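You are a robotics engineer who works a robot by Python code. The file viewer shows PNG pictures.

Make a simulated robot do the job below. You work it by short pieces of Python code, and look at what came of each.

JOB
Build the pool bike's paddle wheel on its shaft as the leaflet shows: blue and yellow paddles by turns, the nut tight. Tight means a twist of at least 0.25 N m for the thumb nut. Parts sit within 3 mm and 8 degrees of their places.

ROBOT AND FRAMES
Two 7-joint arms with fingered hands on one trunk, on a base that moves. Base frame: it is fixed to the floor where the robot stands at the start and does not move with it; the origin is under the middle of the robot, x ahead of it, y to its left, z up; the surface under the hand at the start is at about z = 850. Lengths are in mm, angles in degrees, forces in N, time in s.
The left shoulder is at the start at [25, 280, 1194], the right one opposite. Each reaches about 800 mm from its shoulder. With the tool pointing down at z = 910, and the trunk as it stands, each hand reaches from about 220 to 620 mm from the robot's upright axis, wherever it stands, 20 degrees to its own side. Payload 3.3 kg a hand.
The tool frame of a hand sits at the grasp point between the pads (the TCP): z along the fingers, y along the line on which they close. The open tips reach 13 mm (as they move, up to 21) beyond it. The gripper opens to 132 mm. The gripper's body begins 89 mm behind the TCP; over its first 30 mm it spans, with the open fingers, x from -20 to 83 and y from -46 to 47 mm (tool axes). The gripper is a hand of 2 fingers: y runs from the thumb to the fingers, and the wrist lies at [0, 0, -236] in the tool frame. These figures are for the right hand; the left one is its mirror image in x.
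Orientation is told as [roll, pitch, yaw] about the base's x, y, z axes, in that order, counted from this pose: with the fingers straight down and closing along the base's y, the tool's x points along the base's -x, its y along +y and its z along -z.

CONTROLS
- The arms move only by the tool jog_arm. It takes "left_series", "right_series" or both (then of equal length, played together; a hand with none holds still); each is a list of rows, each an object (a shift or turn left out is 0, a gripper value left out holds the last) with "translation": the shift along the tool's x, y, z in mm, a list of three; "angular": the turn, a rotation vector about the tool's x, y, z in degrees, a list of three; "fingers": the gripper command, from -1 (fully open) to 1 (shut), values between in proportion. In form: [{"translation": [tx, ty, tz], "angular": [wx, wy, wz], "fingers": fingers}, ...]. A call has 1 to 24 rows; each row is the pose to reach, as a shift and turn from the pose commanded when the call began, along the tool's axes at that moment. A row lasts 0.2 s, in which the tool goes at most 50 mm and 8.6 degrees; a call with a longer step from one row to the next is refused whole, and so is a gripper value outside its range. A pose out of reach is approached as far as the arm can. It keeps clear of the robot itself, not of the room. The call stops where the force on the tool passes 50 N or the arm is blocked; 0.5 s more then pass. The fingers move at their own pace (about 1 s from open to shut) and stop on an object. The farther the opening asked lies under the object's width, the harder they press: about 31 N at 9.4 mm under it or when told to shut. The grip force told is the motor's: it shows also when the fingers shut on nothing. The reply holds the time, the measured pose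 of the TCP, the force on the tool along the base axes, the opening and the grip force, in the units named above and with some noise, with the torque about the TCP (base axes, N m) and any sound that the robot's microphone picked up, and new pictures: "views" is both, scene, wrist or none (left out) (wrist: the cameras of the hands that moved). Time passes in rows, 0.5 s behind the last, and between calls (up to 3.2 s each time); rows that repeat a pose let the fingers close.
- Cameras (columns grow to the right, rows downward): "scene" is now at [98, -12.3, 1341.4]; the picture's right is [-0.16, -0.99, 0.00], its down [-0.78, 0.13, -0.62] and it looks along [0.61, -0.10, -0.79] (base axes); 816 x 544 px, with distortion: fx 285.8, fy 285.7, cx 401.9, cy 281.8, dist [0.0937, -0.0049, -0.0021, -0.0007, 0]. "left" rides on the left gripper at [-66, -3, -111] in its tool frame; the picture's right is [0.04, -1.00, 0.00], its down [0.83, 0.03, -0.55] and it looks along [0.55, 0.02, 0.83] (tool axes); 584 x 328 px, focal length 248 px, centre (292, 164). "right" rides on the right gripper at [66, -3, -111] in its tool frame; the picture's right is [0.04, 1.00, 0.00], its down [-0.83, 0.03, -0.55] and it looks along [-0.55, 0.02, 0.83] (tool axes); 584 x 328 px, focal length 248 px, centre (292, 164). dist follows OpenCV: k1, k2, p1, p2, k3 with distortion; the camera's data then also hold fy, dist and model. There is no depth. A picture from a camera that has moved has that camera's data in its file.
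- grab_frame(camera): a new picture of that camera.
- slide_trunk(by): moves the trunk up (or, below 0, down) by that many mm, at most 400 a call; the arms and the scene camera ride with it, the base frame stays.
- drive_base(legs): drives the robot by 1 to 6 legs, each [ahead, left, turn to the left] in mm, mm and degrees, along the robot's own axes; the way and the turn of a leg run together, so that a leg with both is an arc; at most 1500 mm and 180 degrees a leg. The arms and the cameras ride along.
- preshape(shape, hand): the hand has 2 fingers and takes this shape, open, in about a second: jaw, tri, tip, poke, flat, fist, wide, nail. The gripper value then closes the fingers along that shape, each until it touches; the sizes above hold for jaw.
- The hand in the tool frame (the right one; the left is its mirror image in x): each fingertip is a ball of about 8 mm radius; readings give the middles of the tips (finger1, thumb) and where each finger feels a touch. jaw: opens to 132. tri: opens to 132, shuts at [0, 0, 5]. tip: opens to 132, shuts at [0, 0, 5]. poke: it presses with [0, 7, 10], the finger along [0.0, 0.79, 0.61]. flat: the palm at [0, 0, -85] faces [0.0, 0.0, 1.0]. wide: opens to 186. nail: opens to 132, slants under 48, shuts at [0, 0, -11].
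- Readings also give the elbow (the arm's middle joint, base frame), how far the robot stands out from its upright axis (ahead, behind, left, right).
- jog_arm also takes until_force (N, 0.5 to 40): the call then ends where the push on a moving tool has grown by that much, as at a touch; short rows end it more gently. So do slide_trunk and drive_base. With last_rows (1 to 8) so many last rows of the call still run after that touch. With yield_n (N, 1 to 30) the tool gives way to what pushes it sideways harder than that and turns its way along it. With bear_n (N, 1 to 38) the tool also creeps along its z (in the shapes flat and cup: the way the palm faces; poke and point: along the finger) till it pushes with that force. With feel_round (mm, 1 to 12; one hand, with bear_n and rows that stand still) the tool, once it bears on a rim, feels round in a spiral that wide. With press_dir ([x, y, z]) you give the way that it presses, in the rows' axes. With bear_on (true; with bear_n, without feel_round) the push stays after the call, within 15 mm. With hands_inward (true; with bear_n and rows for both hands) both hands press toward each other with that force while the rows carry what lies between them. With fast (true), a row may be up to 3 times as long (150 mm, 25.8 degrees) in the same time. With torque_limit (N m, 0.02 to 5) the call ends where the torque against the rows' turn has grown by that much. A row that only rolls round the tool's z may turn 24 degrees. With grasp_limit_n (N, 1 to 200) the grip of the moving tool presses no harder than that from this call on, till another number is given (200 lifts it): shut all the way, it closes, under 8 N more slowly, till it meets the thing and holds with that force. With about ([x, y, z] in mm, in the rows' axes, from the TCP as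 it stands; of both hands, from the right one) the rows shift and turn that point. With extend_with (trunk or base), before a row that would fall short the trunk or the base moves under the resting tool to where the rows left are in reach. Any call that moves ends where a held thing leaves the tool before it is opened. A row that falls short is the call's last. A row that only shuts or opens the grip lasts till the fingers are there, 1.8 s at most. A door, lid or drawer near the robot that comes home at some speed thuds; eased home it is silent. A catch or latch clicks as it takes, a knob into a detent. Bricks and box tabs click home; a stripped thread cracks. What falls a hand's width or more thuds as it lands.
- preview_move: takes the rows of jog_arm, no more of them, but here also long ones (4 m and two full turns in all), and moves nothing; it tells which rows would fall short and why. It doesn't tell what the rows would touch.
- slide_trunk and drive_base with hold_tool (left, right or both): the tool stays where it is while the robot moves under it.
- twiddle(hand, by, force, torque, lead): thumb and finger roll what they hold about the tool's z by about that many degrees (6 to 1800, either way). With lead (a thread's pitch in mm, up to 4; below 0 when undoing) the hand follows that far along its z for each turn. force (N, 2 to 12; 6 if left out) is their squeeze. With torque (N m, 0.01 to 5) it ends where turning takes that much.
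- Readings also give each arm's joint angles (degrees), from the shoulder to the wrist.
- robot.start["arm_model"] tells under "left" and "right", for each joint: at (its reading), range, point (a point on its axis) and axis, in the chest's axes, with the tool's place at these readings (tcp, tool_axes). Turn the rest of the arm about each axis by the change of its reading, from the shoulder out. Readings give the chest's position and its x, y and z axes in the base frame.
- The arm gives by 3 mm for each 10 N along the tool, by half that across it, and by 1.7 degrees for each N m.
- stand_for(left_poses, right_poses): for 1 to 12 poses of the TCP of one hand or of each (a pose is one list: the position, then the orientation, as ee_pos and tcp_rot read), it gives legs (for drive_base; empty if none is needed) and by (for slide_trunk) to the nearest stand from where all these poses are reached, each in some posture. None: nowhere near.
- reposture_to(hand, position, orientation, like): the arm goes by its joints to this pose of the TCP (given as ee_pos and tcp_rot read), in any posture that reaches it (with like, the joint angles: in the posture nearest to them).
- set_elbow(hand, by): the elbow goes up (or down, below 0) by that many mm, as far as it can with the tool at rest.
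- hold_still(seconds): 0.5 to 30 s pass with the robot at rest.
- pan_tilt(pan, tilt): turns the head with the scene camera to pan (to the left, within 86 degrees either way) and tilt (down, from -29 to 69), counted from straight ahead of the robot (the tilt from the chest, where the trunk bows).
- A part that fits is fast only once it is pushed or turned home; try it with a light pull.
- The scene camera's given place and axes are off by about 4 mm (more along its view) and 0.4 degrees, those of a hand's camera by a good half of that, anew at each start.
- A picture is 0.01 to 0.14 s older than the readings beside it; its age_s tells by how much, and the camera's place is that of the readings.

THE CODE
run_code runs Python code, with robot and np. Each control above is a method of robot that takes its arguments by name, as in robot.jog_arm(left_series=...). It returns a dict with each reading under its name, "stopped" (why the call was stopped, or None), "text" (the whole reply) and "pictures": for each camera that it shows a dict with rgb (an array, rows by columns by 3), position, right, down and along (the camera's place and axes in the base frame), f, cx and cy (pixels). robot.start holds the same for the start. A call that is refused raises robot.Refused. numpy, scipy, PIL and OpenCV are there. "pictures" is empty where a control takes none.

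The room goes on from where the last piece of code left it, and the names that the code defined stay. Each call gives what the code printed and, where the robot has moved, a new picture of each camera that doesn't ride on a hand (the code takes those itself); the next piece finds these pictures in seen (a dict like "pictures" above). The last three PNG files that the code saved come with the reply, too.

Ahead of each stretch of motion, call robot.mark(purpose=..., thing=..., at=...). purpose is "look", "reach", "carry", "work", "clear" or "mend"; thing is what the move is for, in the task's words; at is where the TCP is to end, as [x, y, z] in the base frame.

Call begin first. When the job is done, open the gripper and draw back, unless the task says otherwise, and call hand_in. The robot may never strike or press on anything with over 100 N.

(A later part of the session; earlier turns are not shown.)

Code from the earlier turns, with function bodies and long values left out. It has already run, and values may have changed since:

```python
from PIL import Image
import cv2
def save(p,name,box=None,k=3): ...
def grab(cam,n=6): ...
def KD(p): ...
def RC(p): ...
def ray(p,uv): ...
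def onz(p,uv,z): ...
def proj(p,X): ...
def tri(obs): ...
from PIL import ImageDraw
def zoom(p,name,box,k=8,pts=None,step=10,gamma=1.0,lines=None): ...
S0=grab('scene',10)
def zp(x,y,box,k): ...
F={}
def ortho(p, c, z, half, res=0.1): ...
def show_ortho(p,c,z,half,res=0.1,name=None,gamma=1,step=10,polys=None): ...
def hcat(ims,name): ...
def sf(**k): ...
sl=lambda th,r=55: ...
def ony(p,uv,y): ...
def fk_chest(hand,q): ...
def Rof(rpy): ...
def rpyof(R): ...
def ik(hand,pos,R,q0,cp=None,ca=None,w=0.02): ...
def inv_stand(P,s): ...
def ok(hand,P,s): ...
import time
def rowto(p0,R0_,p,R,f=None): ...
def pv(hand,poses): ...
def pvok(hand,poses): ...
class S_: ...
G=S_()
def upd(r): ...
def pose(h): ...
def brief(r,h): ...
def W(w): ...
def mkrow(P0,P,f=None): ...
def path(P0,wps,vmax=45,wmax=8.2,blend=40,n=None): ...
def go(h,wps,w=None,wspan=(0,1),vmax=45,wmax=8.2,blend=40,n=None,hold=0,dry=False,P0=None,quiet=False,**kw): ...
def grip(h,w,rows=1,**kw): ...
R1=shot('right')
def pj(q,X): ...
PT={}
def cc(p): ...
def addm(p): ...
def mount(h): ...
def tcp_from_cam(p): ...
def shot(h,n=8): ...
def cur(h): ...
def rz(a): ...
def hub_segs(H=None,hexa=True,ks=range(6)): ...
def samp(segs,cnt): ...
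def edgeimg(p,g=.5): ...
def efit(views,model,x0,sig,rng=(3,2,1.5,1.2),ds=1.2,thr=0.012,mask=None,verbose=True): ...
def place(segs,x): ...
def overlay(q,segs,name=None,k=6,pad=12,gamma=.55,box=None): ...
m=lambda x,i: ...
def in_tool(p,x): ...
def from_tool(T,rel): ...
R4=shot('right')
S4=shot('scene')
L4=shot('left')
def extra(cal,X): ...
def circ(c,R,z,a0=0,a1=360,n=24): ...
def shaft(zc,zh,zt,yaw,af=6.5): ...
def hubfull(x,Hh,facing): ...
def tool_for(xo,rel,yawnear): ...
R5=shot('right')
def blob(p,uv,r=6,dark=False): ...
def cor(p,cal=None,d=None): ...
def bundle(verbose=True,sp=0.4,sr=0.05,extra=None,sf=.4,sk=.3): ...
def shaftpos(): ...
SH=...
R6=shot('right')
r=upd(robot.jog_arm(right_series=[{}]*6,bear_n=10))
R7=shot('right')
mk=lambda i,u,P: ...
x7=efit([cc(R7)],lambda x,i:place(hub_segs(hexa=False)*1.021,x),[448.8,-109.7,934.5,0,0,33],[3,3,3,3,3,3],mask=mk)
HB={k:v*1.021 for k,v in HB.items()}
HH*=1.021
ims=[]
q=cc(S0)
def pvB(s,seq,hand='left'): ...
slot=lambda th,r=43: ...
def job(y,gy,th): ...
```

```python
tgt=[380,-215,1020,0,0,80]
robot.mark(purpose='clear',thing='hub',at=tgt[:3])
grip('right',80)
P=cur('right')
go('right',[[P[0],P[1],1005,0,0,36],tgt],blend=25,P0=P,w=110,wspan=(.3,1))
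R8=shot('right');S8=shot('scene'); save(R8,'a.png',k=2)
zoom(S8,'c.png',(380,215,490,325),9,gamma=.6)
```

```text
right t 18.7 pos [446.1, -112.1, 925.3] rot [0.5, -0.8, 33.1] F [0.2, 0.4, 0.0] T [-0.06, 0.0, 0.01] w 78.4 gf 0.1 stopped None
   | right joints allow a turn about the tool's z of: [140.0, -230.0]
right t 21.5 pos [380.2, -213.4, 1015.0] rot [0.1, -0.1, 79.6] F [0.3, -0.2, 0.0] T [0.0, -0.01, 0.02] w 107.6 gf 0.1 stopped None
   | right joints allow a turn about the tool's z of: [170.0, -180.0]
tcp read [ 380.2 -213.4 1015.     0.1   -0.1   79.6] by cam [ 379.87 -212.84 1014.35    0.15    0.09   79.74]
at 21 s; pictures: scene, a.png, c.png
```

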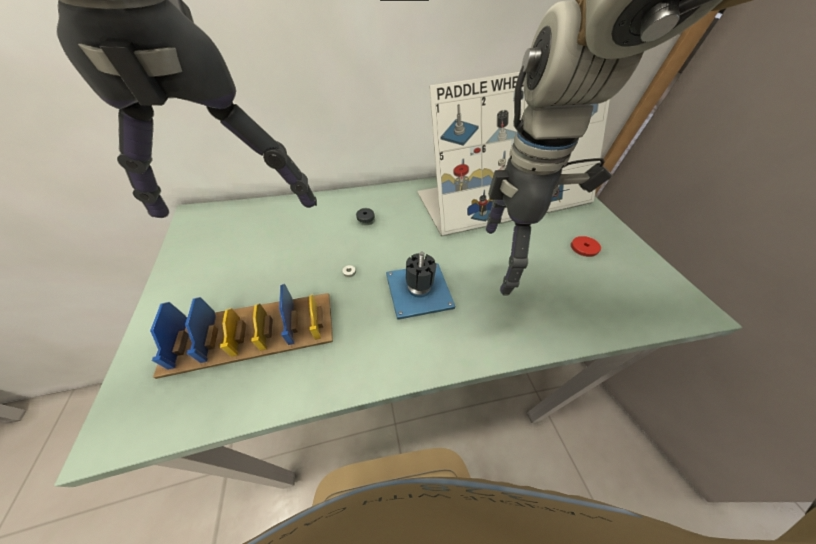

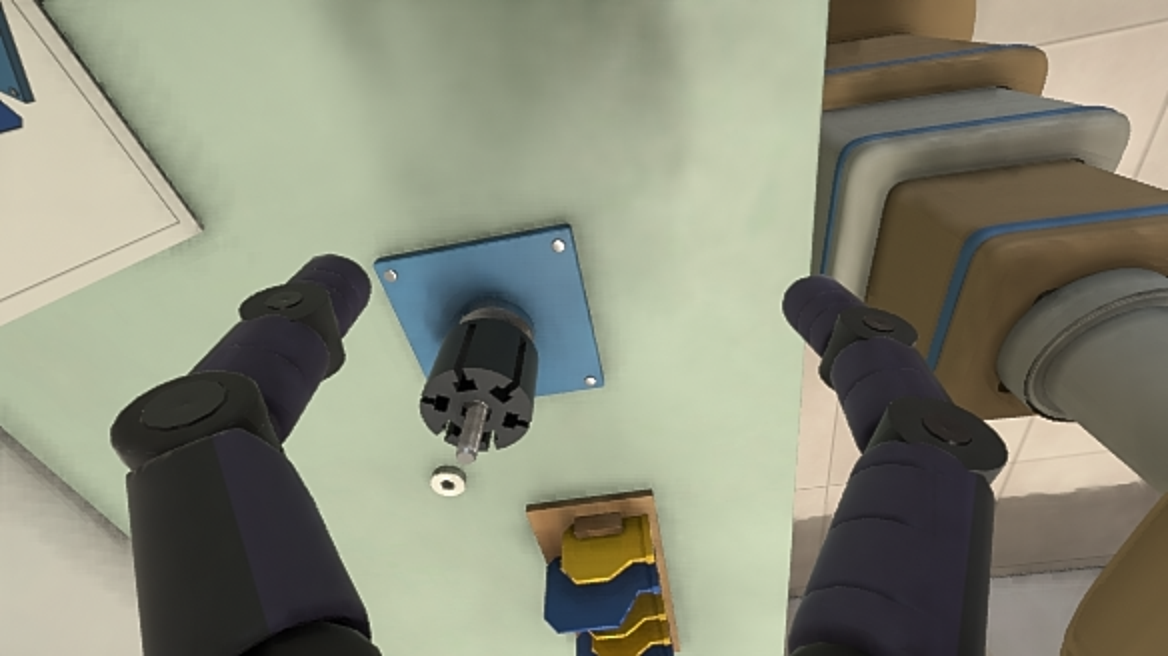

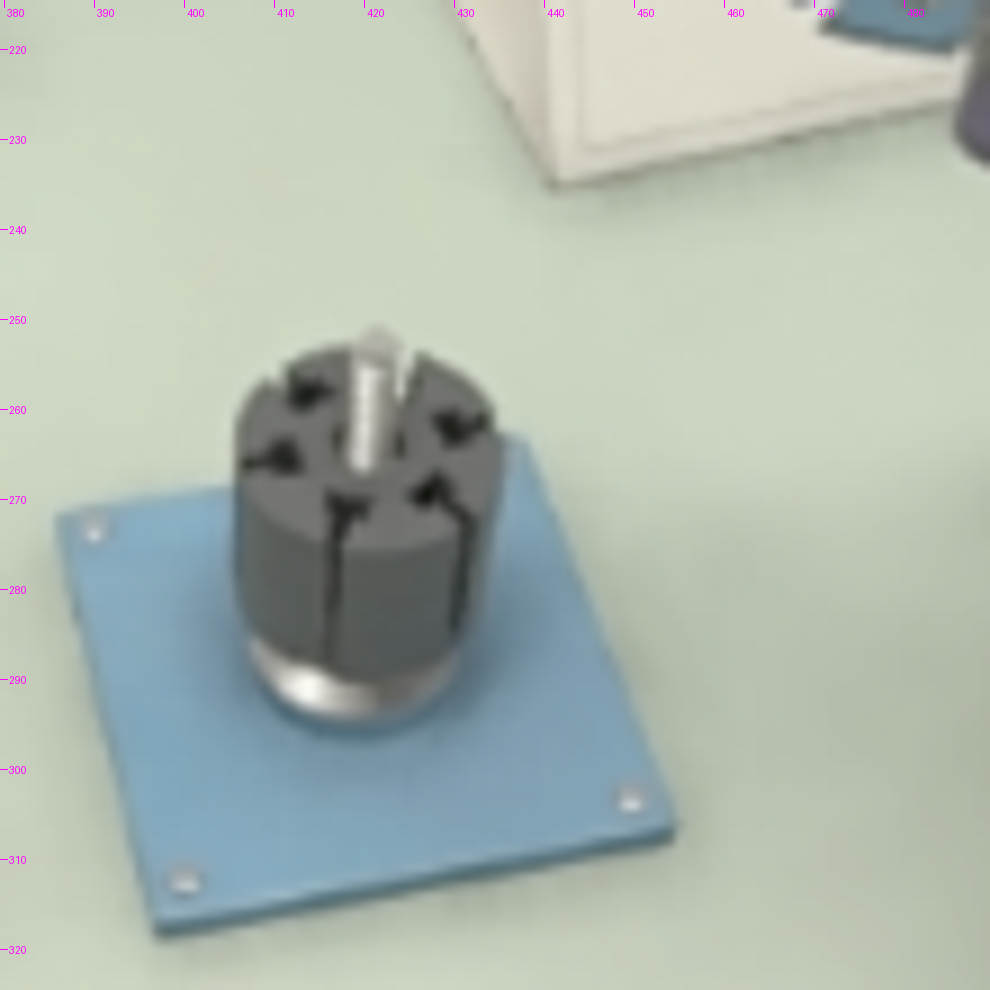

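```python
def onplane(q,uv,p0,n):
    d=ray(q,uv); o=q['position']; return o+d*((p0-o)@n)/(d@n)
RY=3.0; ex=rz(RY)@[1,0,0]; ey=rz(RY)@[0,1,0]
def loc(q,uv,i,off=0):
    X=onplane(q,uv,PT['T%d'%i]+off*ey,ey); return np.round([(X-PT['T%d'%i])@ex,X[2]-PT['T%d'%i][2]],1)
q=cc(R5); b=(420,95)
print('yellow top',[loc(q,zp(*a,b,6),5) for a in [(430,338),(378,458),(252,554),(152,555)]])
print('yellow side',[loc(q,zp(*a,b,6),5,-1.7) for a in [(72,450),(78,420),(345,185)]], 'T bottom',[loc(q,zp(*a,b,6),5,-4.6) for a in [(365,151),(343,175),(513,243),(481,268)]])
print('blue top',[loc(q,zp(*a,b,6),4) for a in [(583,453),(590,617),(330,784)]])
q=cc(R4); b=(425,148)
print('blue top',[loc(q,zp(*a,b,6),1) for a in [(719,602),(731,739),(525,843),(445,820)]],[loc(q,zp(*a,b,6),1,-1.7) for a in [(332,660),(338,628)]])
print('yellow top',[loc(q,zp(*a,b,6),2) for a in [(608,538),(574,624),(470,680),(387,662)]])
def job(y,gy,th,zl=965):
    return [[390,y,zl,0,0,gy],[390,y,885,0,0,gy],[390,y,zl,0,0,gy],[420,40,985,0,0,gy+(th-3)*.6],[*slot(th),975,0,0,gy+th-3],[*slot(th),920,0,0,gy+th-3]]
for s in [(100,-170,0),(80,-170,0),(70,-190,0),(100,-170,3),(100,-170,0,60),(80,-160,0,60)]:
    print(s)
    for y,gy,th in [(281,183,-87),(327,3,153),(327,183,33),(97,183,-27),(189,183,-147)]:
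        print('  ',y,gy,th,pvB(s,[[440,50,1080,0,0,gy/2]]+job(y,gy,th))[:150])
```

```text
yellow top [array([15.2,  0.1]), array([34.3, 12.8]), array([59.4, 12.8]), array([72.7, -0.5])]
yellow side [array([ 71.6, -32.2]), array([ 67. , -37.5]), array([  3.8, -38. ])] T bottom [array([ -2.5, -38.1]), array([  2.8, -37.2]), array([-3.2, -0.5]), array([ 2.4, -0.6])]
blue top [array([15. ,  0.6]), array([34.1, 26.5]), array([84.5, 25.8])]
blue top [array([15.1,  0.3]), array([33.9, 26.1]), array([84.7, 26.5]), array([97.1, 14.3])] [array([ 96. , -32.1]), array([ 89.4, -38.6])]
yellow top [array([16.4,  0.7]), array([34.2, 12.9]), array([59.7, 12.5]), array([72.4, -0.1])]
(100, -170, 0)
   281 183 -87 every row is in reach
   327 3 153 left hand would fall short: row 2, 4, 5 (row 2: joint 3, 5 at its end (1 is at the shoulder); short by 36.0 mm and 0.0 degrees; another posture of the
   327 183 33 left hand would fall short: row 2, 4 (row 2: joint 3, 5 at its end (1 is at the shoulder); short by 37.0 mm and 11.0 degrees; another posture of the a
   97 183 -27 every row is in reach
   189 183 -147 every row is in reach
(80, -170, 0)
   281 183 -87 every row is in reach
   327 3 153 every row is in reach
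   327 183 33 every row is in reach
   97 183 -27 every row is in reach
   189 183 -147 every row is in reach
(70, -190, 0)
   281 183 -87 every row is in reach
   327 3 153 every row is in reach
   327 183 33 every row is in reach
   97 183 -27 every row is in reach
   189 183 -147 every row is in reach
(100, -170, 3)
   281 183 -87 every row is in reach
   327 3 153 every row is in reach
   327 183 33 every row is in reach
   97 183 -27 every row is in reach
   189 183 -147 every row is in reach
(100, -170, 0, 60)
   281 183 -87 every row is in reach
   327 3 153 every row is in reach
   327 183 33 every row is in reach
   97 183 -27 every row is in reach
   189 183 -147 every row is in reach
(80, -160, 0, 60)
   281 183 -87 every row is in reach
   327 3 153 every row is in reach
   327 183 33 every row is in reach
   97 183 -27 every row is in reach
   189 183 -147 every row is in reach
at 21 s; pictures: scene
```

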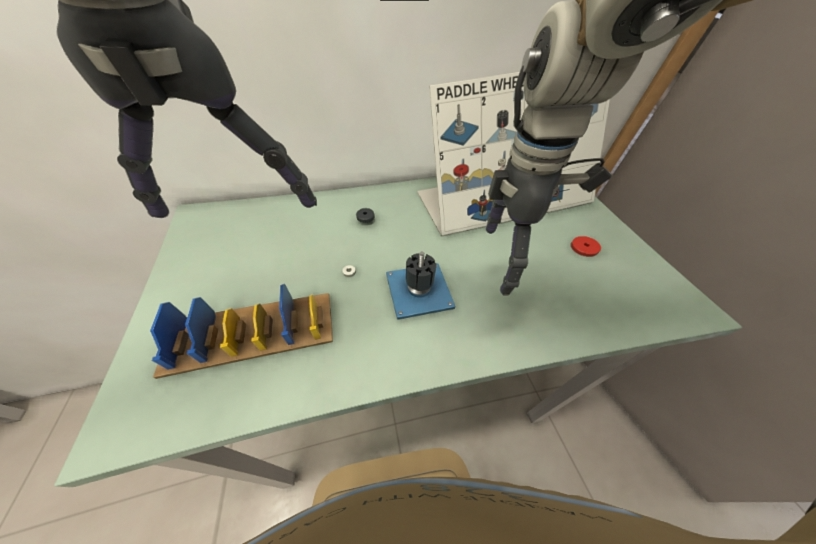

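```python
robot.mark(purpose='reach',thing='blue paddle',at=[469,-57,1140])
r=upd(robot.drive_base(legs=[[78,-178,0]])); brief(r,'left'); brief(r,'right'); print(r['robot x, y, heading'],r['chest position'])
L9=shot('left');R9=shot('right');S9=shot('scene')
save(L9,'a.png',k=2);save(R9,'b.png',k=2)
```

```text
left t 23.6 pos [471.9, -58.6, 1141.4] rot [0.1, 0.1, 0.0] F [0.1, 0.5, 1.0] T [-0.02, -0.02, -0.03] w 132.1 gf 0.1 stopped None
right t 23.6 pos [459.2, -391.0, 1015.2] rot [0.1, 0.0, 79.7] F [-0.1, 0.2, 0.5] T [-0.02, -0.04, -0.02] w 107.6 gf 0.1 stopped None
[82.3, -179.4, 0.1] [89.9, -178.9, 1192.1]
tcp read [ 471.9  -58.6 1141.4    0.1    0.1    0. ] by cam [ 470.32  -57.86 1140.72    0.08    0.14    0.09]
tcp read [ 459.2 -391.  1015.2    0.1    0.    79.7] by cam [ 458.87 -390.96 1015.22    0.15   -0.06   79.71]
at 24 s; pictures: scene, a.png, b.png
```

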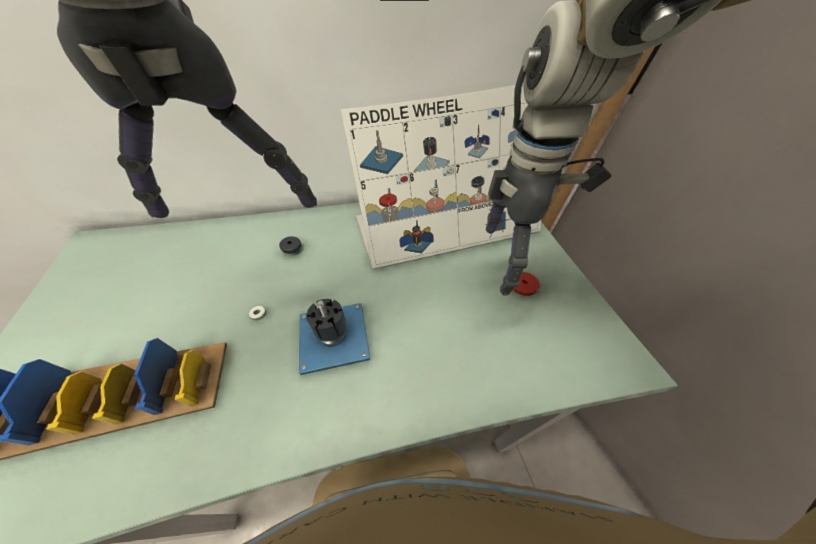

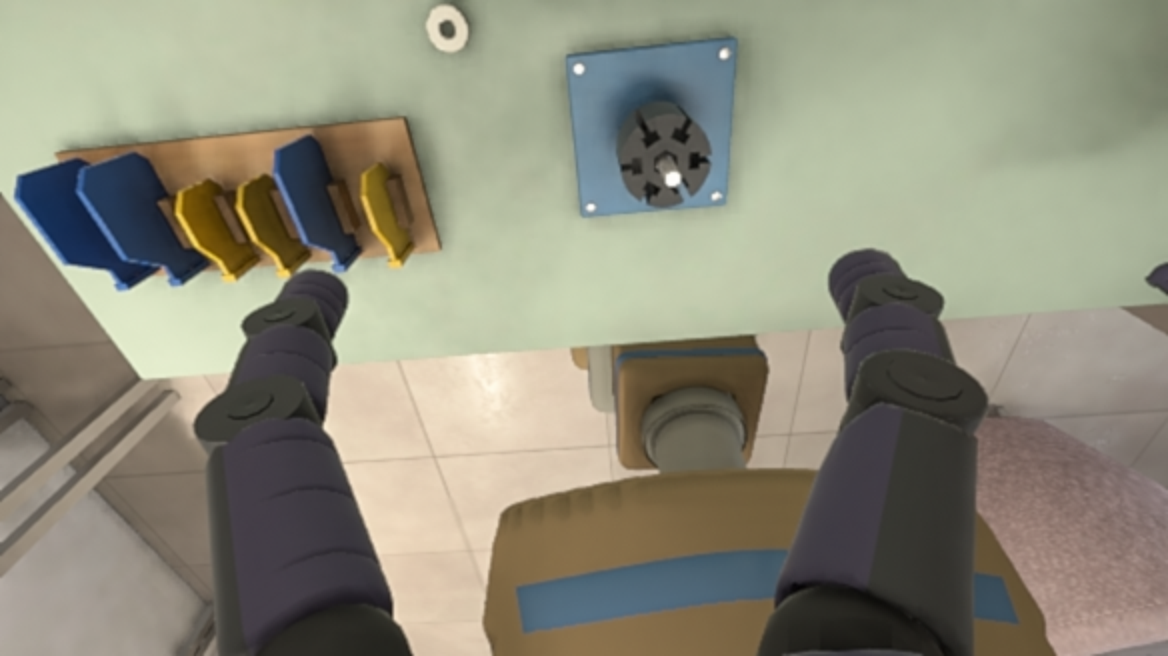

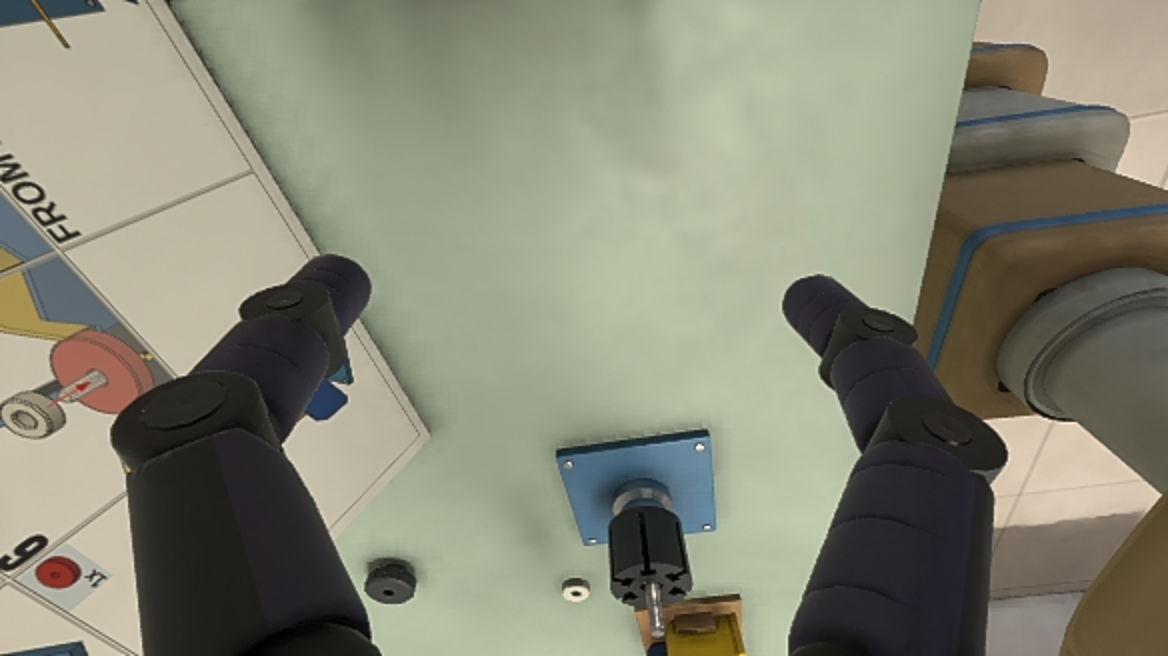

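```python
def centroid(p,name):
    q=cc(p); X=PT[name]; uv=pj(q,X)[0]; dep=(X-q['position'])@q['along']
    if dep<20: return None
    sc=q['f']/dep; H_,W_=p['rgb'].shape[:2]
    rad={'screw':3.3,'washe':4.4,'nut':3.4}[name[:5]]*sc*1.25+1.6
    a=p['rgb'].astype(float)+1
    for it in range(4):
        if not(rad+1<uv[0]<W_-rad-2 and rad+1<uv[1]<H_-rad-2): return None
        vv,uu=np.mgrid[int(uv[1]-rad):int(uv[1]+rad)+2,int(uv[0]-rad):int(uv[0]+rad)+2]; d=np.hypot(uu-uv[0],vv-uv[1]); A=a[vv,uu]
        val=(A[...,0]/A[...,2]) if name.startswith('screw') else -A.mean(-1)
        ring=(d>rad*.75)&(d<rad); bg=np.percentile(val[ring],40); fg=np.percentile(val[d<rad*.5],80)
        if fg-bg<(0.12 if name.startswith('screw') else 12): return None
        w=np.clip(((val-bg)/(fg-bg)-.25)/.5,0,1)*(d<rad)
        uv=np.array([(w*uu).sum(),(w*vv).sum()])/w.sum()
    return tuple(uv)
def autofeat(ps,names,name='a.png',k=7):
    rows=[];found=[]
    for p in ps:
        ims=[]
        for n in names:
            uv=centroid(p,n)
            if uv is None: ims.append(Image.new('RGB',(22*k,22*k))); continue
            u,v=int(uv[0]),int(uv[1]); im=zoom(p,None,(u-11,v-11,u+11,v+11),k,pts=[uv],step=1000); d=ImageDraw.Draw(im); e=pj(cc(p),PT[n])[0]
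            d.text((2,2),'%d %s %.1f %.1f'%(len(found),n,uv[0]-e[0],uv[1]-e[1]),fill=(255,0,255)); ims.append(im); found.append((n,p,uv))
        rows.append(ims)
    o=Image.new('RGB',(22*k*len(names),22*k*len(ps)))
    for i,r_ in enumerate(rows):
        for j,im in enumerate(r_): o.paste(im,(j*22*k,i*22*k))
    o.save(name); return found
NM=['screw_nl','screw_nr','screw_fl','screw_fr','washer','nut']
found=autofeat([R6,R7,R8,L9,R9,S9],NM)
zoom(L9,'b.png',(40,110,230,155),7,pts=[pj(cc(L9),PT['T%d'%i])[0] for i in range(6)]+[pj(cc(L9),PT['rack_nr'])[0]])
zoom(S9,'c.png',(0,385,225,450),6,pts=[pj(cc(S9),PT['T%d'%i])[0] for i in range(6)]+[pj(cc(S9),PT['rack_nr'])[0]])
```

```text
at 24 s; pictures: a.png, b.png, c.png
```

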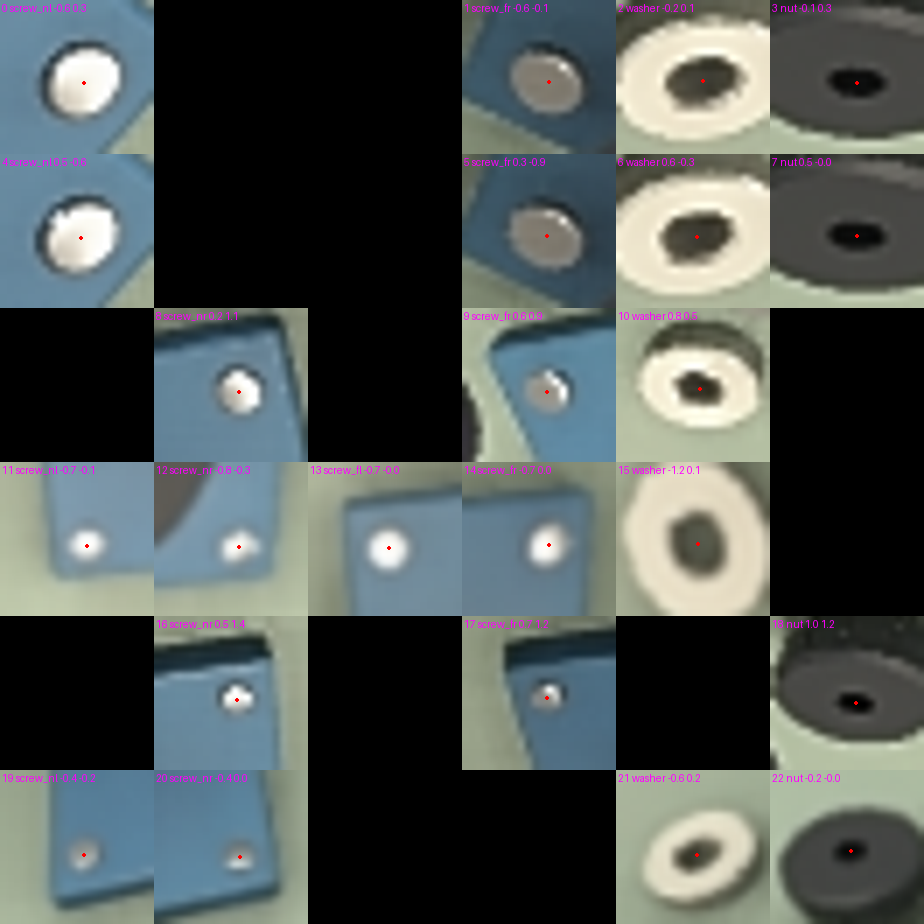

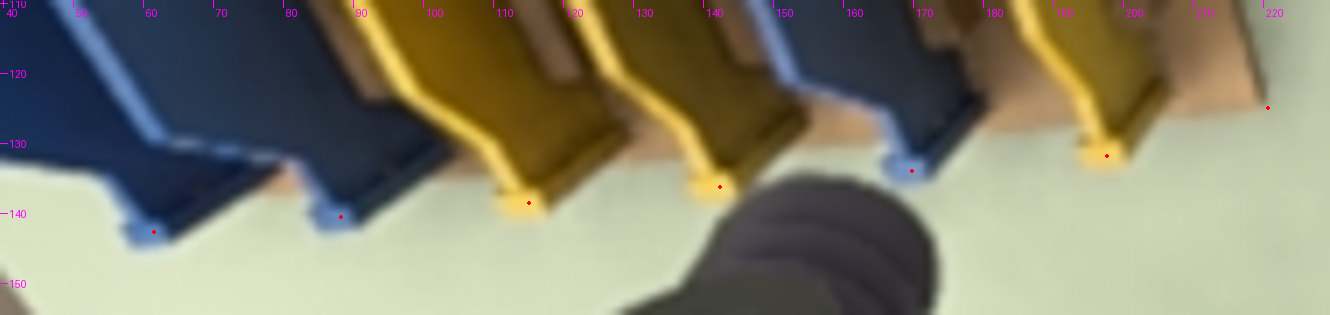

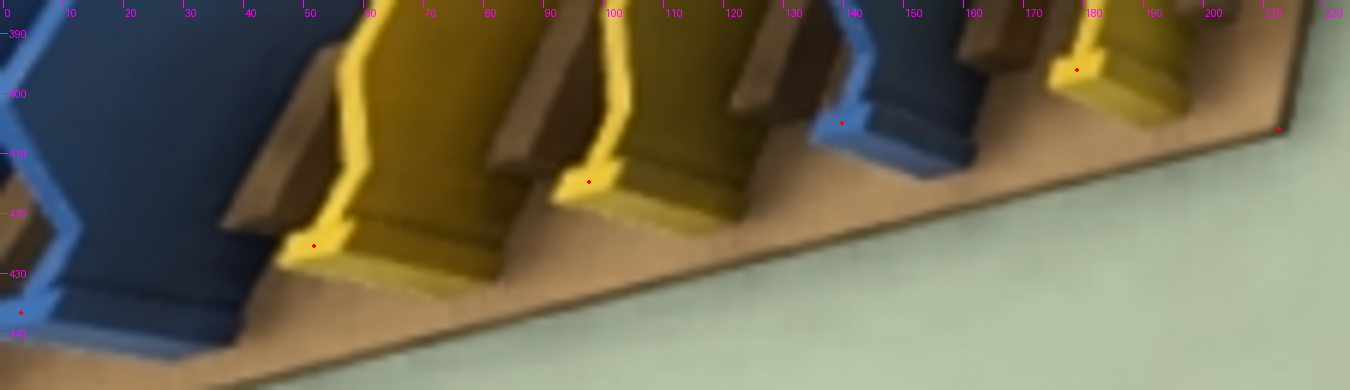

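```python
for n,p,uv in found: F[n].append((p,uv))
for i,a in enumerate([(146,232),(333,217),(521,203),(712,186),(905,169),(1102,155)]): F['T%d'%i].append((L9,zp(*a,(40,110),7)))
for i,a in zip((2,3,4,5),[(315,245),(588,182),(840,123),(1077,70)]): F['T%d'%i].append((S9,zp(*a,(0,385),6)))
t=time.time(); bundle(extra=extra,sp=.55,sr=.05,sf=.5,sk=.4); SH=shaftpos(); print(SH,time.time()-t)
mk=lambda i,u,P: np.ones(len(u),bool)
HUB=efit([cc(R7),cc(R8),cc(L9)],lambda x,i:place(hub_segs(hexa=False)*x[6],x),[*SH[:2],934.5,0,0,33,1],[2,2,3,.3,.3,3,.02])
def grasp_pose(i,gy,s=25,dz=-3):
    T=PT['T%d'%i]; return np.r_[T[:2]+s*ex[:2],T[2]+dz,0,0,gy]
g=grasp_pose(4,183); hov=g.copy(); hov[2]=950; print(g)
go('left',[[400,120,1010,0,0,165],hov],P0=L9['tcpc'],blend=60,dry=True)
```

```text
cost 29.88653354587235
scene [ 1.68 -0.9   2.04  0.06 -0.08  0.1   0.21 -0.04] +- [1.08 1.35 1.99 0.12 0.1  0.08 0.33 0.22]
left [ 0.2   0.41 -1.05 -0.01 -0.1   0.13 -0.3  -0.02] +- [0.93 1.15 1.4  0.15 0.1  0.09 0.39 0.2 ]
right [ 0.82 -0.49  0.64 -0.07 -0.23  0.22  0.45 -0.05] +- [0.61 0.89 1.16 0.09 0.07 0.07 0.28 0.14]
screw_nl [393.77 -61.38 861.3 ] +- [0.58 0.55 1.39] max res 0.28
screw_nr [ 399.35 -163.18  861.27] +- [0.57 0.51 1.39] max res 0.31
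screw_fl [495.64 -55.95 861.3 ] +- [0.62 0.59 1.4 ] max res 0.09
screw_fr [ 501.17 -157.62  861.34] +- [0.56 0.52 1.39] max res 0.22
tip [ 447.53 -109.44  965.68] +- [0.59 0.55 1.49] max res 0.15
washer [522.52  32.66 858.6 ] +- [0.68 0.71 1.53] max res 0.27
nut [693.3  -19.02 872.12] +- [0.87 0.76 1.55] max res 0.17
red [ 507.45 -509.34  860.51] +- [1.03 0.74 1.63] max res 0.3
hub [ 364.74 -493.97  896.41] +- [0.74 0.64 1.57] max res 0.18
T0 [354.4  325.05 897.19] +- [0.88 1.19 1.48] max res 0.26
T1 [356.73 279.01 897.44] +- [0.83 1.07 1.47] max res 0.15
T2 [358.97 233.41 897.46] +- [0.78 0.96 1.46] max res 0.19
T3 [361.43 187.62 897.35] +- [0.74 0.87 1.44] max res 0.14
T4 [364.   141.94 897.42] +- [0.71 0.8  1.43] max res 0.25
T5 [366.19  96.09 897.64] +- [0.68 0.73 1.42] max res 0.28
rack_nr [358.29  70.76 856.9 ] +- [0.7  0.74 1.49] max res 0.09
hubheld [ 394.77 -150.81 1029.13] +- [0.76 0.6  1.49] max res 0.1
hubheld5 [ 449.33 -108.47 1015.99] +- [0.79 0.63 1.54] max res 0.14
shot dev [0.79 0.46 0.85 0.03 0.02 0.03]
[ 447.48 -109.53  861.3 ] 13.91289472579956
fit [ 447.93 -109.59  934.75    0.06    0.08   33.33    1.  ] +- [0.03 0.02 0.04 0.08 0.08 0.05 0.  ] n [308, 318, 321] med px 0.2
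[388.96 143.24 894.42   0.     0.   183.  ]
24 rows; every row is in reach
at 24 s; pictures: scene
```

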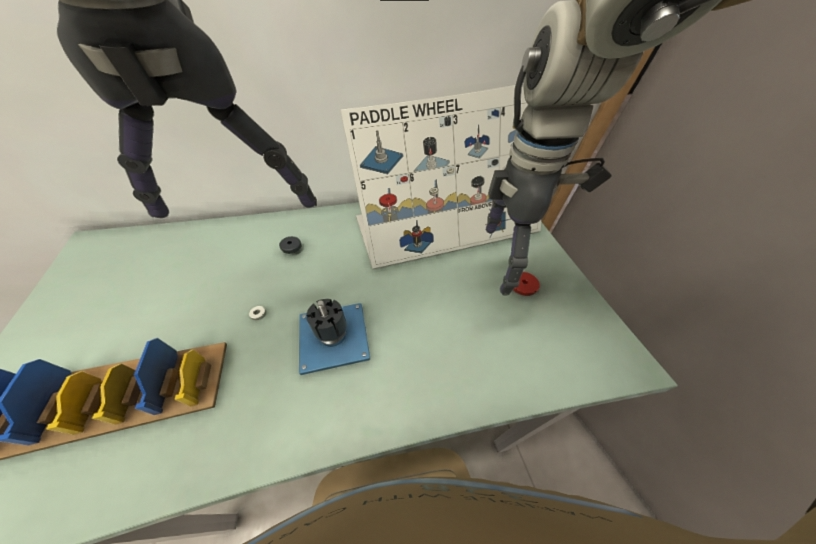

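```python
g=grasp_pose(4,183,s=28,dz=8); hov=g.copy(); hov[2]=948
robot.mark(purpose='reach',thing='blue paddle',at=list(hov[:3]))
go('left',[[400,125,1005,0,0,168],hov],P0=L9['tcpc'],blend=60,w=18,wspan=(.1,.8))
L10=shot('left');S10=shot('scene'); save(L10,'a.png',k=2); print(G.last['left_fingertips'],G.last['left_joint angles'])
zoom(S10,'b.png',(40,230,260,430),5,gamma=.7)
```

```text
left t 29.4 pos [393.5, 143.3, 947.3] rot [0.2, -0.2, -177.3] F [0.8, 0.0, -0.4] T [0.01, -0.02, 0.0] w 18.3 gf 0.1 stopped None
   | left joints allow a turn about the tool's z of: [250.0, -90.0]
tcp read [ 393.5  143.3  947.3    0.2   -0.2 -177.3] by cam [ 391.88  142.77  948.66    0.28   -0.09 -177.32]
[[-0.5, 16.9, 4.7], [0.1, -17.6, 4.7]] [128.7, 49.5, -124.4, 128.8, -71.5, 15.2, 77.3]
at 29 s; pictures: scene, a.png, b.png
```

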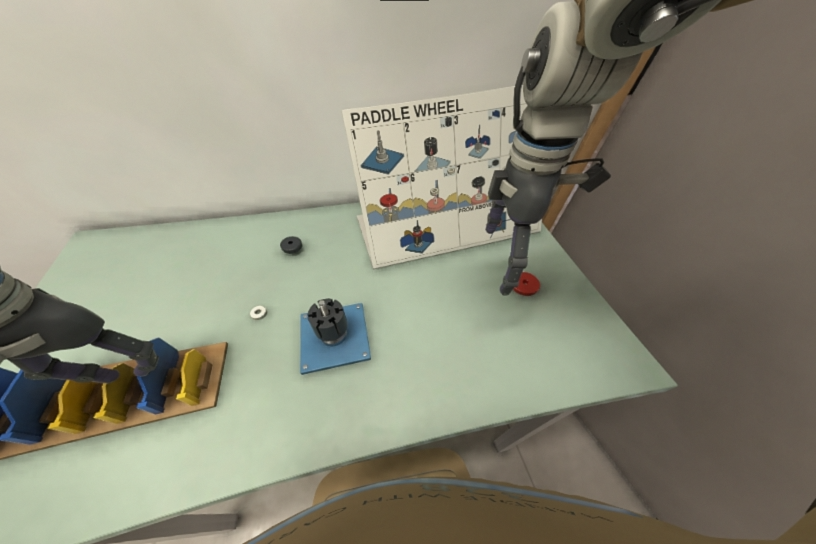

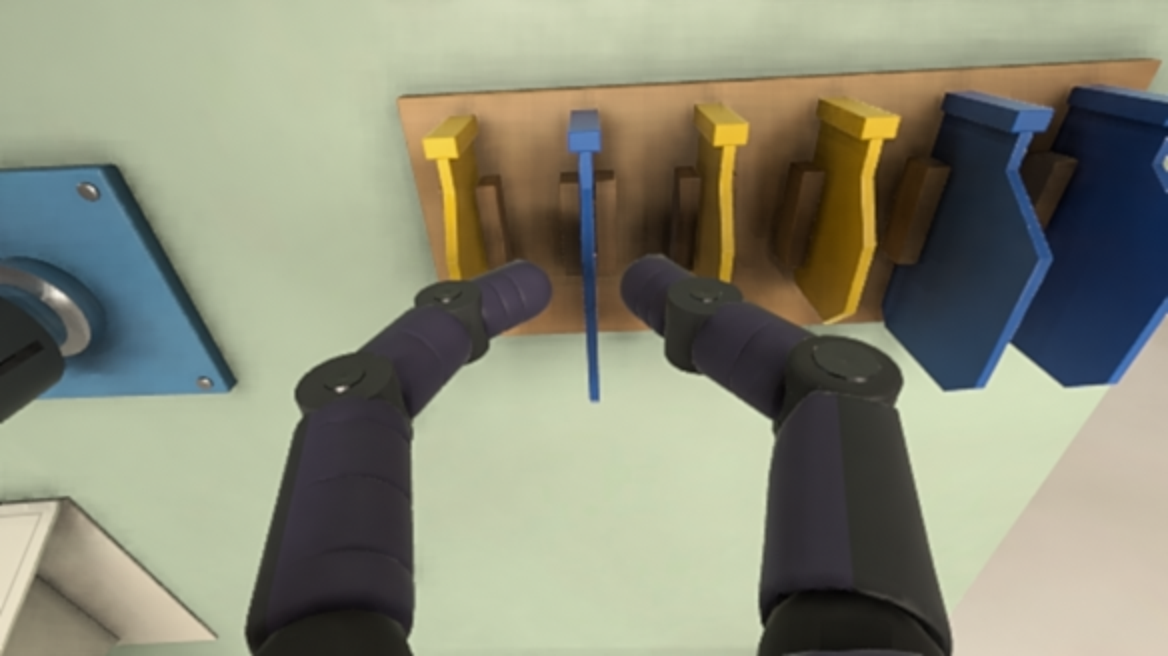

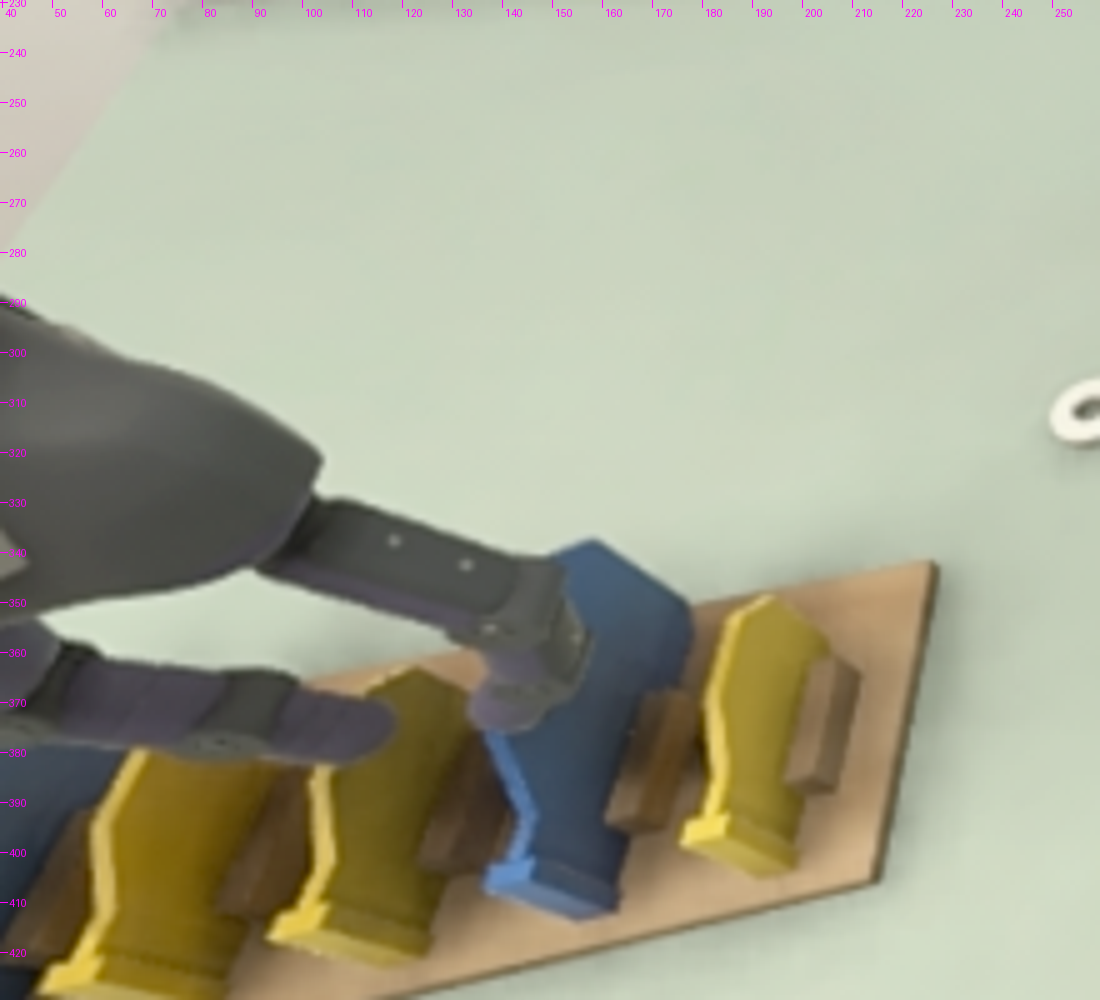

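```python
PD=dict(td=2.75,tw=4.7,th=39.5,bt=1.7)
def outline(col):
    if col=='b': return [(15.1,0),(34,26.2),(84.6,26.2),(97,14),(97,-32),(90,None)]
    return [(15.3,0),(34.2,12.8),(59.5,12.8),(72.5,0),(72.5,-33),(67,None)]
OUT={c:outline(c) for c in 'by'}
def paddle_mesh(col,D=None,O=None):
    D=PD if D is None else D; O=OUT[col] if O is None else O; td,tw,th,bt=D['td'],D['tw'],D['th'],D['bt']
    E=[];Tn=[]
    def prism(pl,w,skip=()):
        n=len(pl); A=[np.array([s,w,z]) for s,z in pl]; B=[np.array([s,-w,z]) for s,z in pl]; c=np.mean(pl,0); ca=np.array([c[0],w,c[1]]);cb=np.array([c[0],-w,c[1]])
        for i in range(n):
            j=(i+1)%n
            if i not in skip: E.extend([(A[i],A[j]),(B[i],B[j])])
            if i not in skip and (i-1)%n not in skip: E.append((A[i],B[i]))
            Tn.extend([(A[i],A[j],B[j]),(A[i],B[j],B[i]),(ca,A[i],A[j]),(cb,B[i],B[j])])
    prism([(-td,0),(td,0),(td,-th),(-td,-th)],tw)
    pl=[(td,0)]+[(s,-th if z is None else z) for s,z in O]+[(td,-th)]
    prism(pl,bt,skip=(len(pl)-1,))
    return np.array(E),np.array(Tn)
def occluded(o,P,Tn,eps=.25):
    d=P-o; L=np.linalg.norm(d,axis=1); d=d/L[:,None]; e1=Tn[:,1]-Tn[:,0];e2=Tn[:,2]-Tn[:,0]
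    h=np.cross(d[:,None],e2[None]); a=(h*e1[None]).sum(-1); a=np.where(np.abs(a)<1e-9,1e-9,a); s=o-Tn[:,0]
    u=(h*s[None]).sum(-1)/a; qv=np.cross(s,e1); v=d@qv.T/a; t=(qv*e2).sum(-1)[None]/a
    return ((u>1e-6)&(v>1e-6)&(u+v<1-1e-6)&(t>1)&(t<L[:,None]-eps)).any(1)
def colmask(p,col,dil=2):
    a=p['rgb'].astype(float)+1
    m=(a[...,2]/a[...,0]>1.45)&(a[...,2]/a[...,1]>1.15) if col=='b' else (a[...,1]/a[...,2]>2.2)
    return m
def fingermask(p):
    a=p['rgb'].astype(float)+1
    return (a.max(-1)/a.min(-1)<1.42)&(a.max(-1)<112)
def near(m,u,d):
    mm=cv2.dilate(m.astype(np.uint8),np.ones((2*d+1,2*d+1),np.uint8)); H_,W_=m.shape
    return mm[np.clip(u[:,1].round().astype(int),0,H_-1),np.clip(u[:,0].round().astype(int),0,W_-1)]>0
def vis_segs(q,E,Tn,x):
    Ew=place(E,x);Tw=place(Tn,x); out=[]
    for a,b in Ew:
        n=max(1,int(np.linalg.norm(b-a)/2)); t=np.linspace(0,1,n+1); P=a+(b-a)*t[:,None]; v=~occluded(q['position'],(P[1:]+P[:-1])/2,Tw)
        out+=[(P[i],P[i+1]) for i in range(n) if v[i]]
    return np.array(out)
found=autofeat([L10],NM,'c.png')
for n,p,uv in found: F[n].append((p,uv))
zoom(L10,'a.png',(190,35,460,100),6,pts=[pj(cc(L10),PT['T%d'%i])[0] for i in range(6)]+[pj(cc(L10),PT['rack_nr'])[0]])
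q=cc(L10); T=L10['tcpc']; Rt=Rof(T[3:])
for nm,uv in dict(dipL=(223.5,145.5),dipR=(352.5,145),pipL=(172,188),pipR=(421,179)).items():
    X=onplane(q,uv,T[:3]+Rt@[-10 if 'dip' in nm else -11.5,0,0],Rt[:,0]); print(nm,Rt.T@(X-T[:3]))
zoom(L10,'b.png',(190,110,400,215),7,gamma=.6,pts=[pj(q,T[:3]+Rt@np.array(t))[0] for t in L10['tips']])
```

```text
dipL [-10.    31.16 -10.72]
dipR [-10.   -28.59 -14.32]
pipL [-11.5   41.82 -43.56]
pipR [-11.5  -46.69 -42.7 ]
at 29 s; pictures: c.png, a.png, b.png
```

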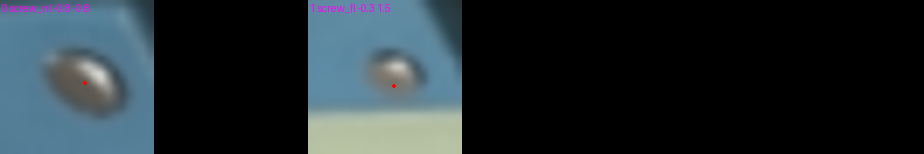

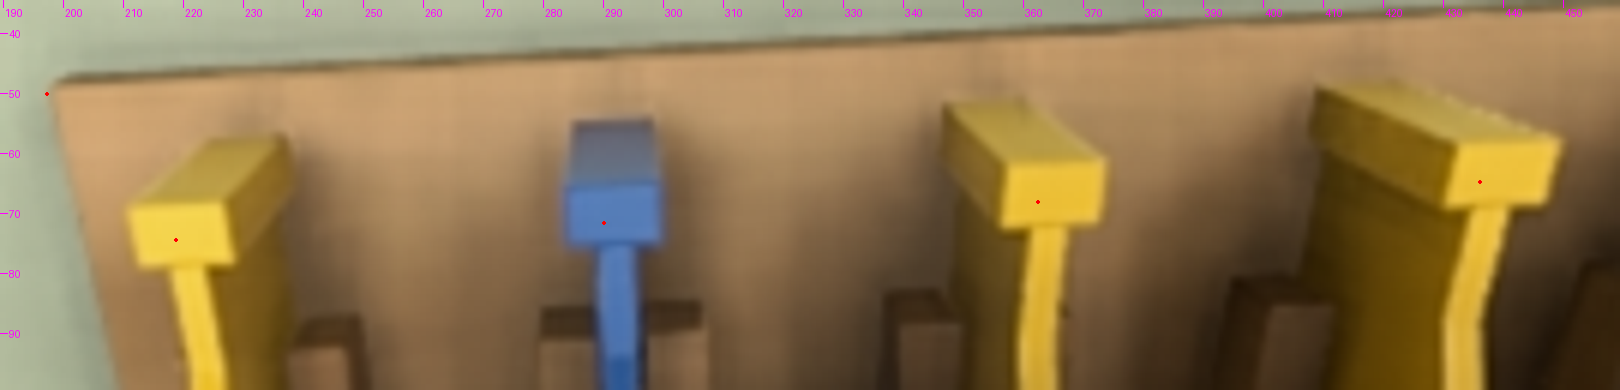

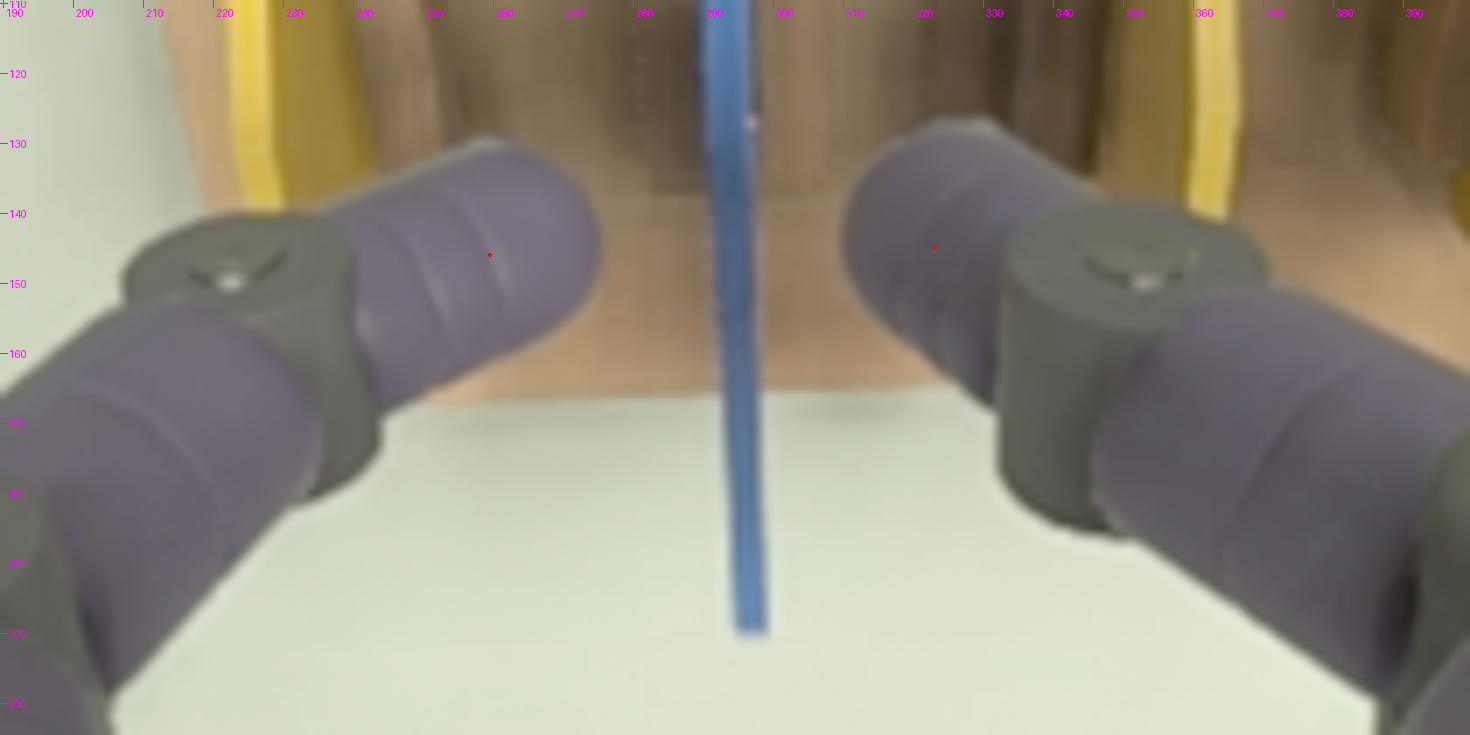

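```python
p_,uv=F['screw_fl'][-1]; F['screw_fl'][-1]=(p_,(uv[0],uv[1]-1.4))
for i,a in zip((5,4,3,2),[(182,234),(614,214),(1053,193),(1503,173)]): F['T%d'%i].append((L10,zp(*a,(190,35),6)))
bundle(extra=extra,sp=.55,sr=.05,sf=.5,sk=.4,verbose=False); SH=shaftpos(); print(SH,[PT['T%d'%i] for i in range(6)])
def pmodel(col,D=None,O=None): return paddle_mesh(col,D,O)
def pfit(ps,col,x0,sig,free=False,name=None,k=5,rng=(3,2,1.5,1.2),occ=None):
    qs=[cc(p) for p in ps]; E,Tn=paddle_mesh(col); fm=[fingermask(p) for p in ps]; cm=[colmask(p,col) for p in ps]
    keys=list(PD); nO=len(OUT[col])
    def unpack(x):
        if not free: return PD,OUT[col]
        D=dict(zip(keys,x[6:10])); O=[(x[10+2*j],None if OUT[col][j][1] is None else x[11+2*j]) for j in range(nO)]; return D,O
    def model(x,i):
        return place(paddle_mesh(col,*unpack(x))[0] if free else E,x)
    xs=np.array(x0,float)
    def mask(i,u,P):
        Tw=place(Tn,xs[:6])
        ok_=~occluded(qs[i]['position'],P,Tw,eps=2.5)
        if occ is not None: ok_&=~occluded(qs[i]['position'],P,occ,eps=1)
        return ok_&near(cm[i],u,2)&~near(cv2.erode(fm[i].astype(np.uint8),np.ones((5,5),np.uint8))>0,u,5)
    if free:
        x0=np.r_[x0,[PD[k_] for k_ in keys],np.array([(s,0 if z is None else z) for s,z in OUT[col]]).ravel()]; sig=np.r_[sig,[.5,.5,1.5,.3],[1.]*2*nO]
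    # visibility is judged on the model itself
    def mask2(i,u,P):
        Tw=place(paddle_mesh(col,*unpack(G.x))[1],G.x); ok_=~occluded(qs[i]['position'],P,Tw,eps=.3)
        if occ is not None: ok_&=~occluded(qs[i]['position'],P,occ,eps=1)
        return ok_&near(cm[i],u,2)&~near(cv2.erode(fm[i].astype(np.uint8),np.ones((5,5),np.uint8))>0,u,5)
    def model2(x,i):
        G.x=x; return model(x,i)
    x=efit(qs,model2,x0,sig,rng=rng,mask=mask2,ds=1.5)
    if name:
        E2,T2=paddle_mesh(col,*unpack(x)); hcat([overlay(q,vis_segs(q,E2,T2,x),k=k,gamma=.8) for q in qs],name)
    return x
xy=pfit([R5,R6,L9,L10,S9],'y',[*PT['T5'],0,0,3],[1,1,1,1,1,1],free=True,name='a.png',k=4)
xb=pfit([R5,L9,L10,S9,S0],'b',[*PT['T4'],0,0,3],[1,1,1,1,1,1],free=True,name='b.png',k=4)
```

```text
cost 32.55667665075752
scene [ 1.54 -1.06  1.41  0.06 -0.07  0.12  0.19 -0.06] +- [1.02 1.3  1.89 0.11 0.09 0.07 0.32 0.21]
left [-0.32  0.79  0.01 -0.   -0.12  0.14 -0.62 -0.02] +- [0.58 0.89 1.17 0.12 0.09 0.07 0.32 0.18]
right [ 1.14 -0.14  0.28 -0.07 -0.24  0.24  0.4  -0.05] +- [0.53 0.82 1.07 0.09 0.07 0.06 0.27 0.14]
shot dev [0.84 0.45 0.85 0.03 0.03 0.03]
[ 447.25 -109.2   861.88] [array([354.01, 325.55, 897.71]), array([356.36, 279.49, 897.96]), array([358.61, 233.98, 897.95]), array([361.08, 188.05, 897.87]), array([363.64, 142.33, 897.94]), array([365.96,  96.57, 898.14])]
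fit [366.23  96.45 898.18  -0.39  -0.16   3.     3.11   5.12  38.43   2.08  14.76  -0.22  33.68  12.28  60.15  12.3   72.08   0.11  70.91 -31.66  63.49   0.  ] +- [0.04 0.03 0.07 0.11 0.12 0.07 0.02 0.04 0.14 0.02 0.18 0.15 0.16 0.13 0.17 0.17 0.13 0.29 0.21 0.82 0.99 1.  ] n [204, 204, 225, 160, 256] med px 0.17
fit [364.1  142.22 898.35  -0.67  -0.19   2.76   3.19   5.07  37.49   1.95  14.64  -0.09  33.41  25.85  84.33  25.8   95.64  13.32  95.1  -30.12  87.7    0.  ] +- [0.06 0.04 0.11 0.12 0.19 0.06 0.04 0.05 0.36 0.02 0.14 0.21 0.18 0.19 0.24 0.32 0.19 0.41 0.19 1.35 1.1  1.  ] n [196, 202, 189, 307, 215] med px 0.25
at 29 s; pictures: a.png, b.png
```

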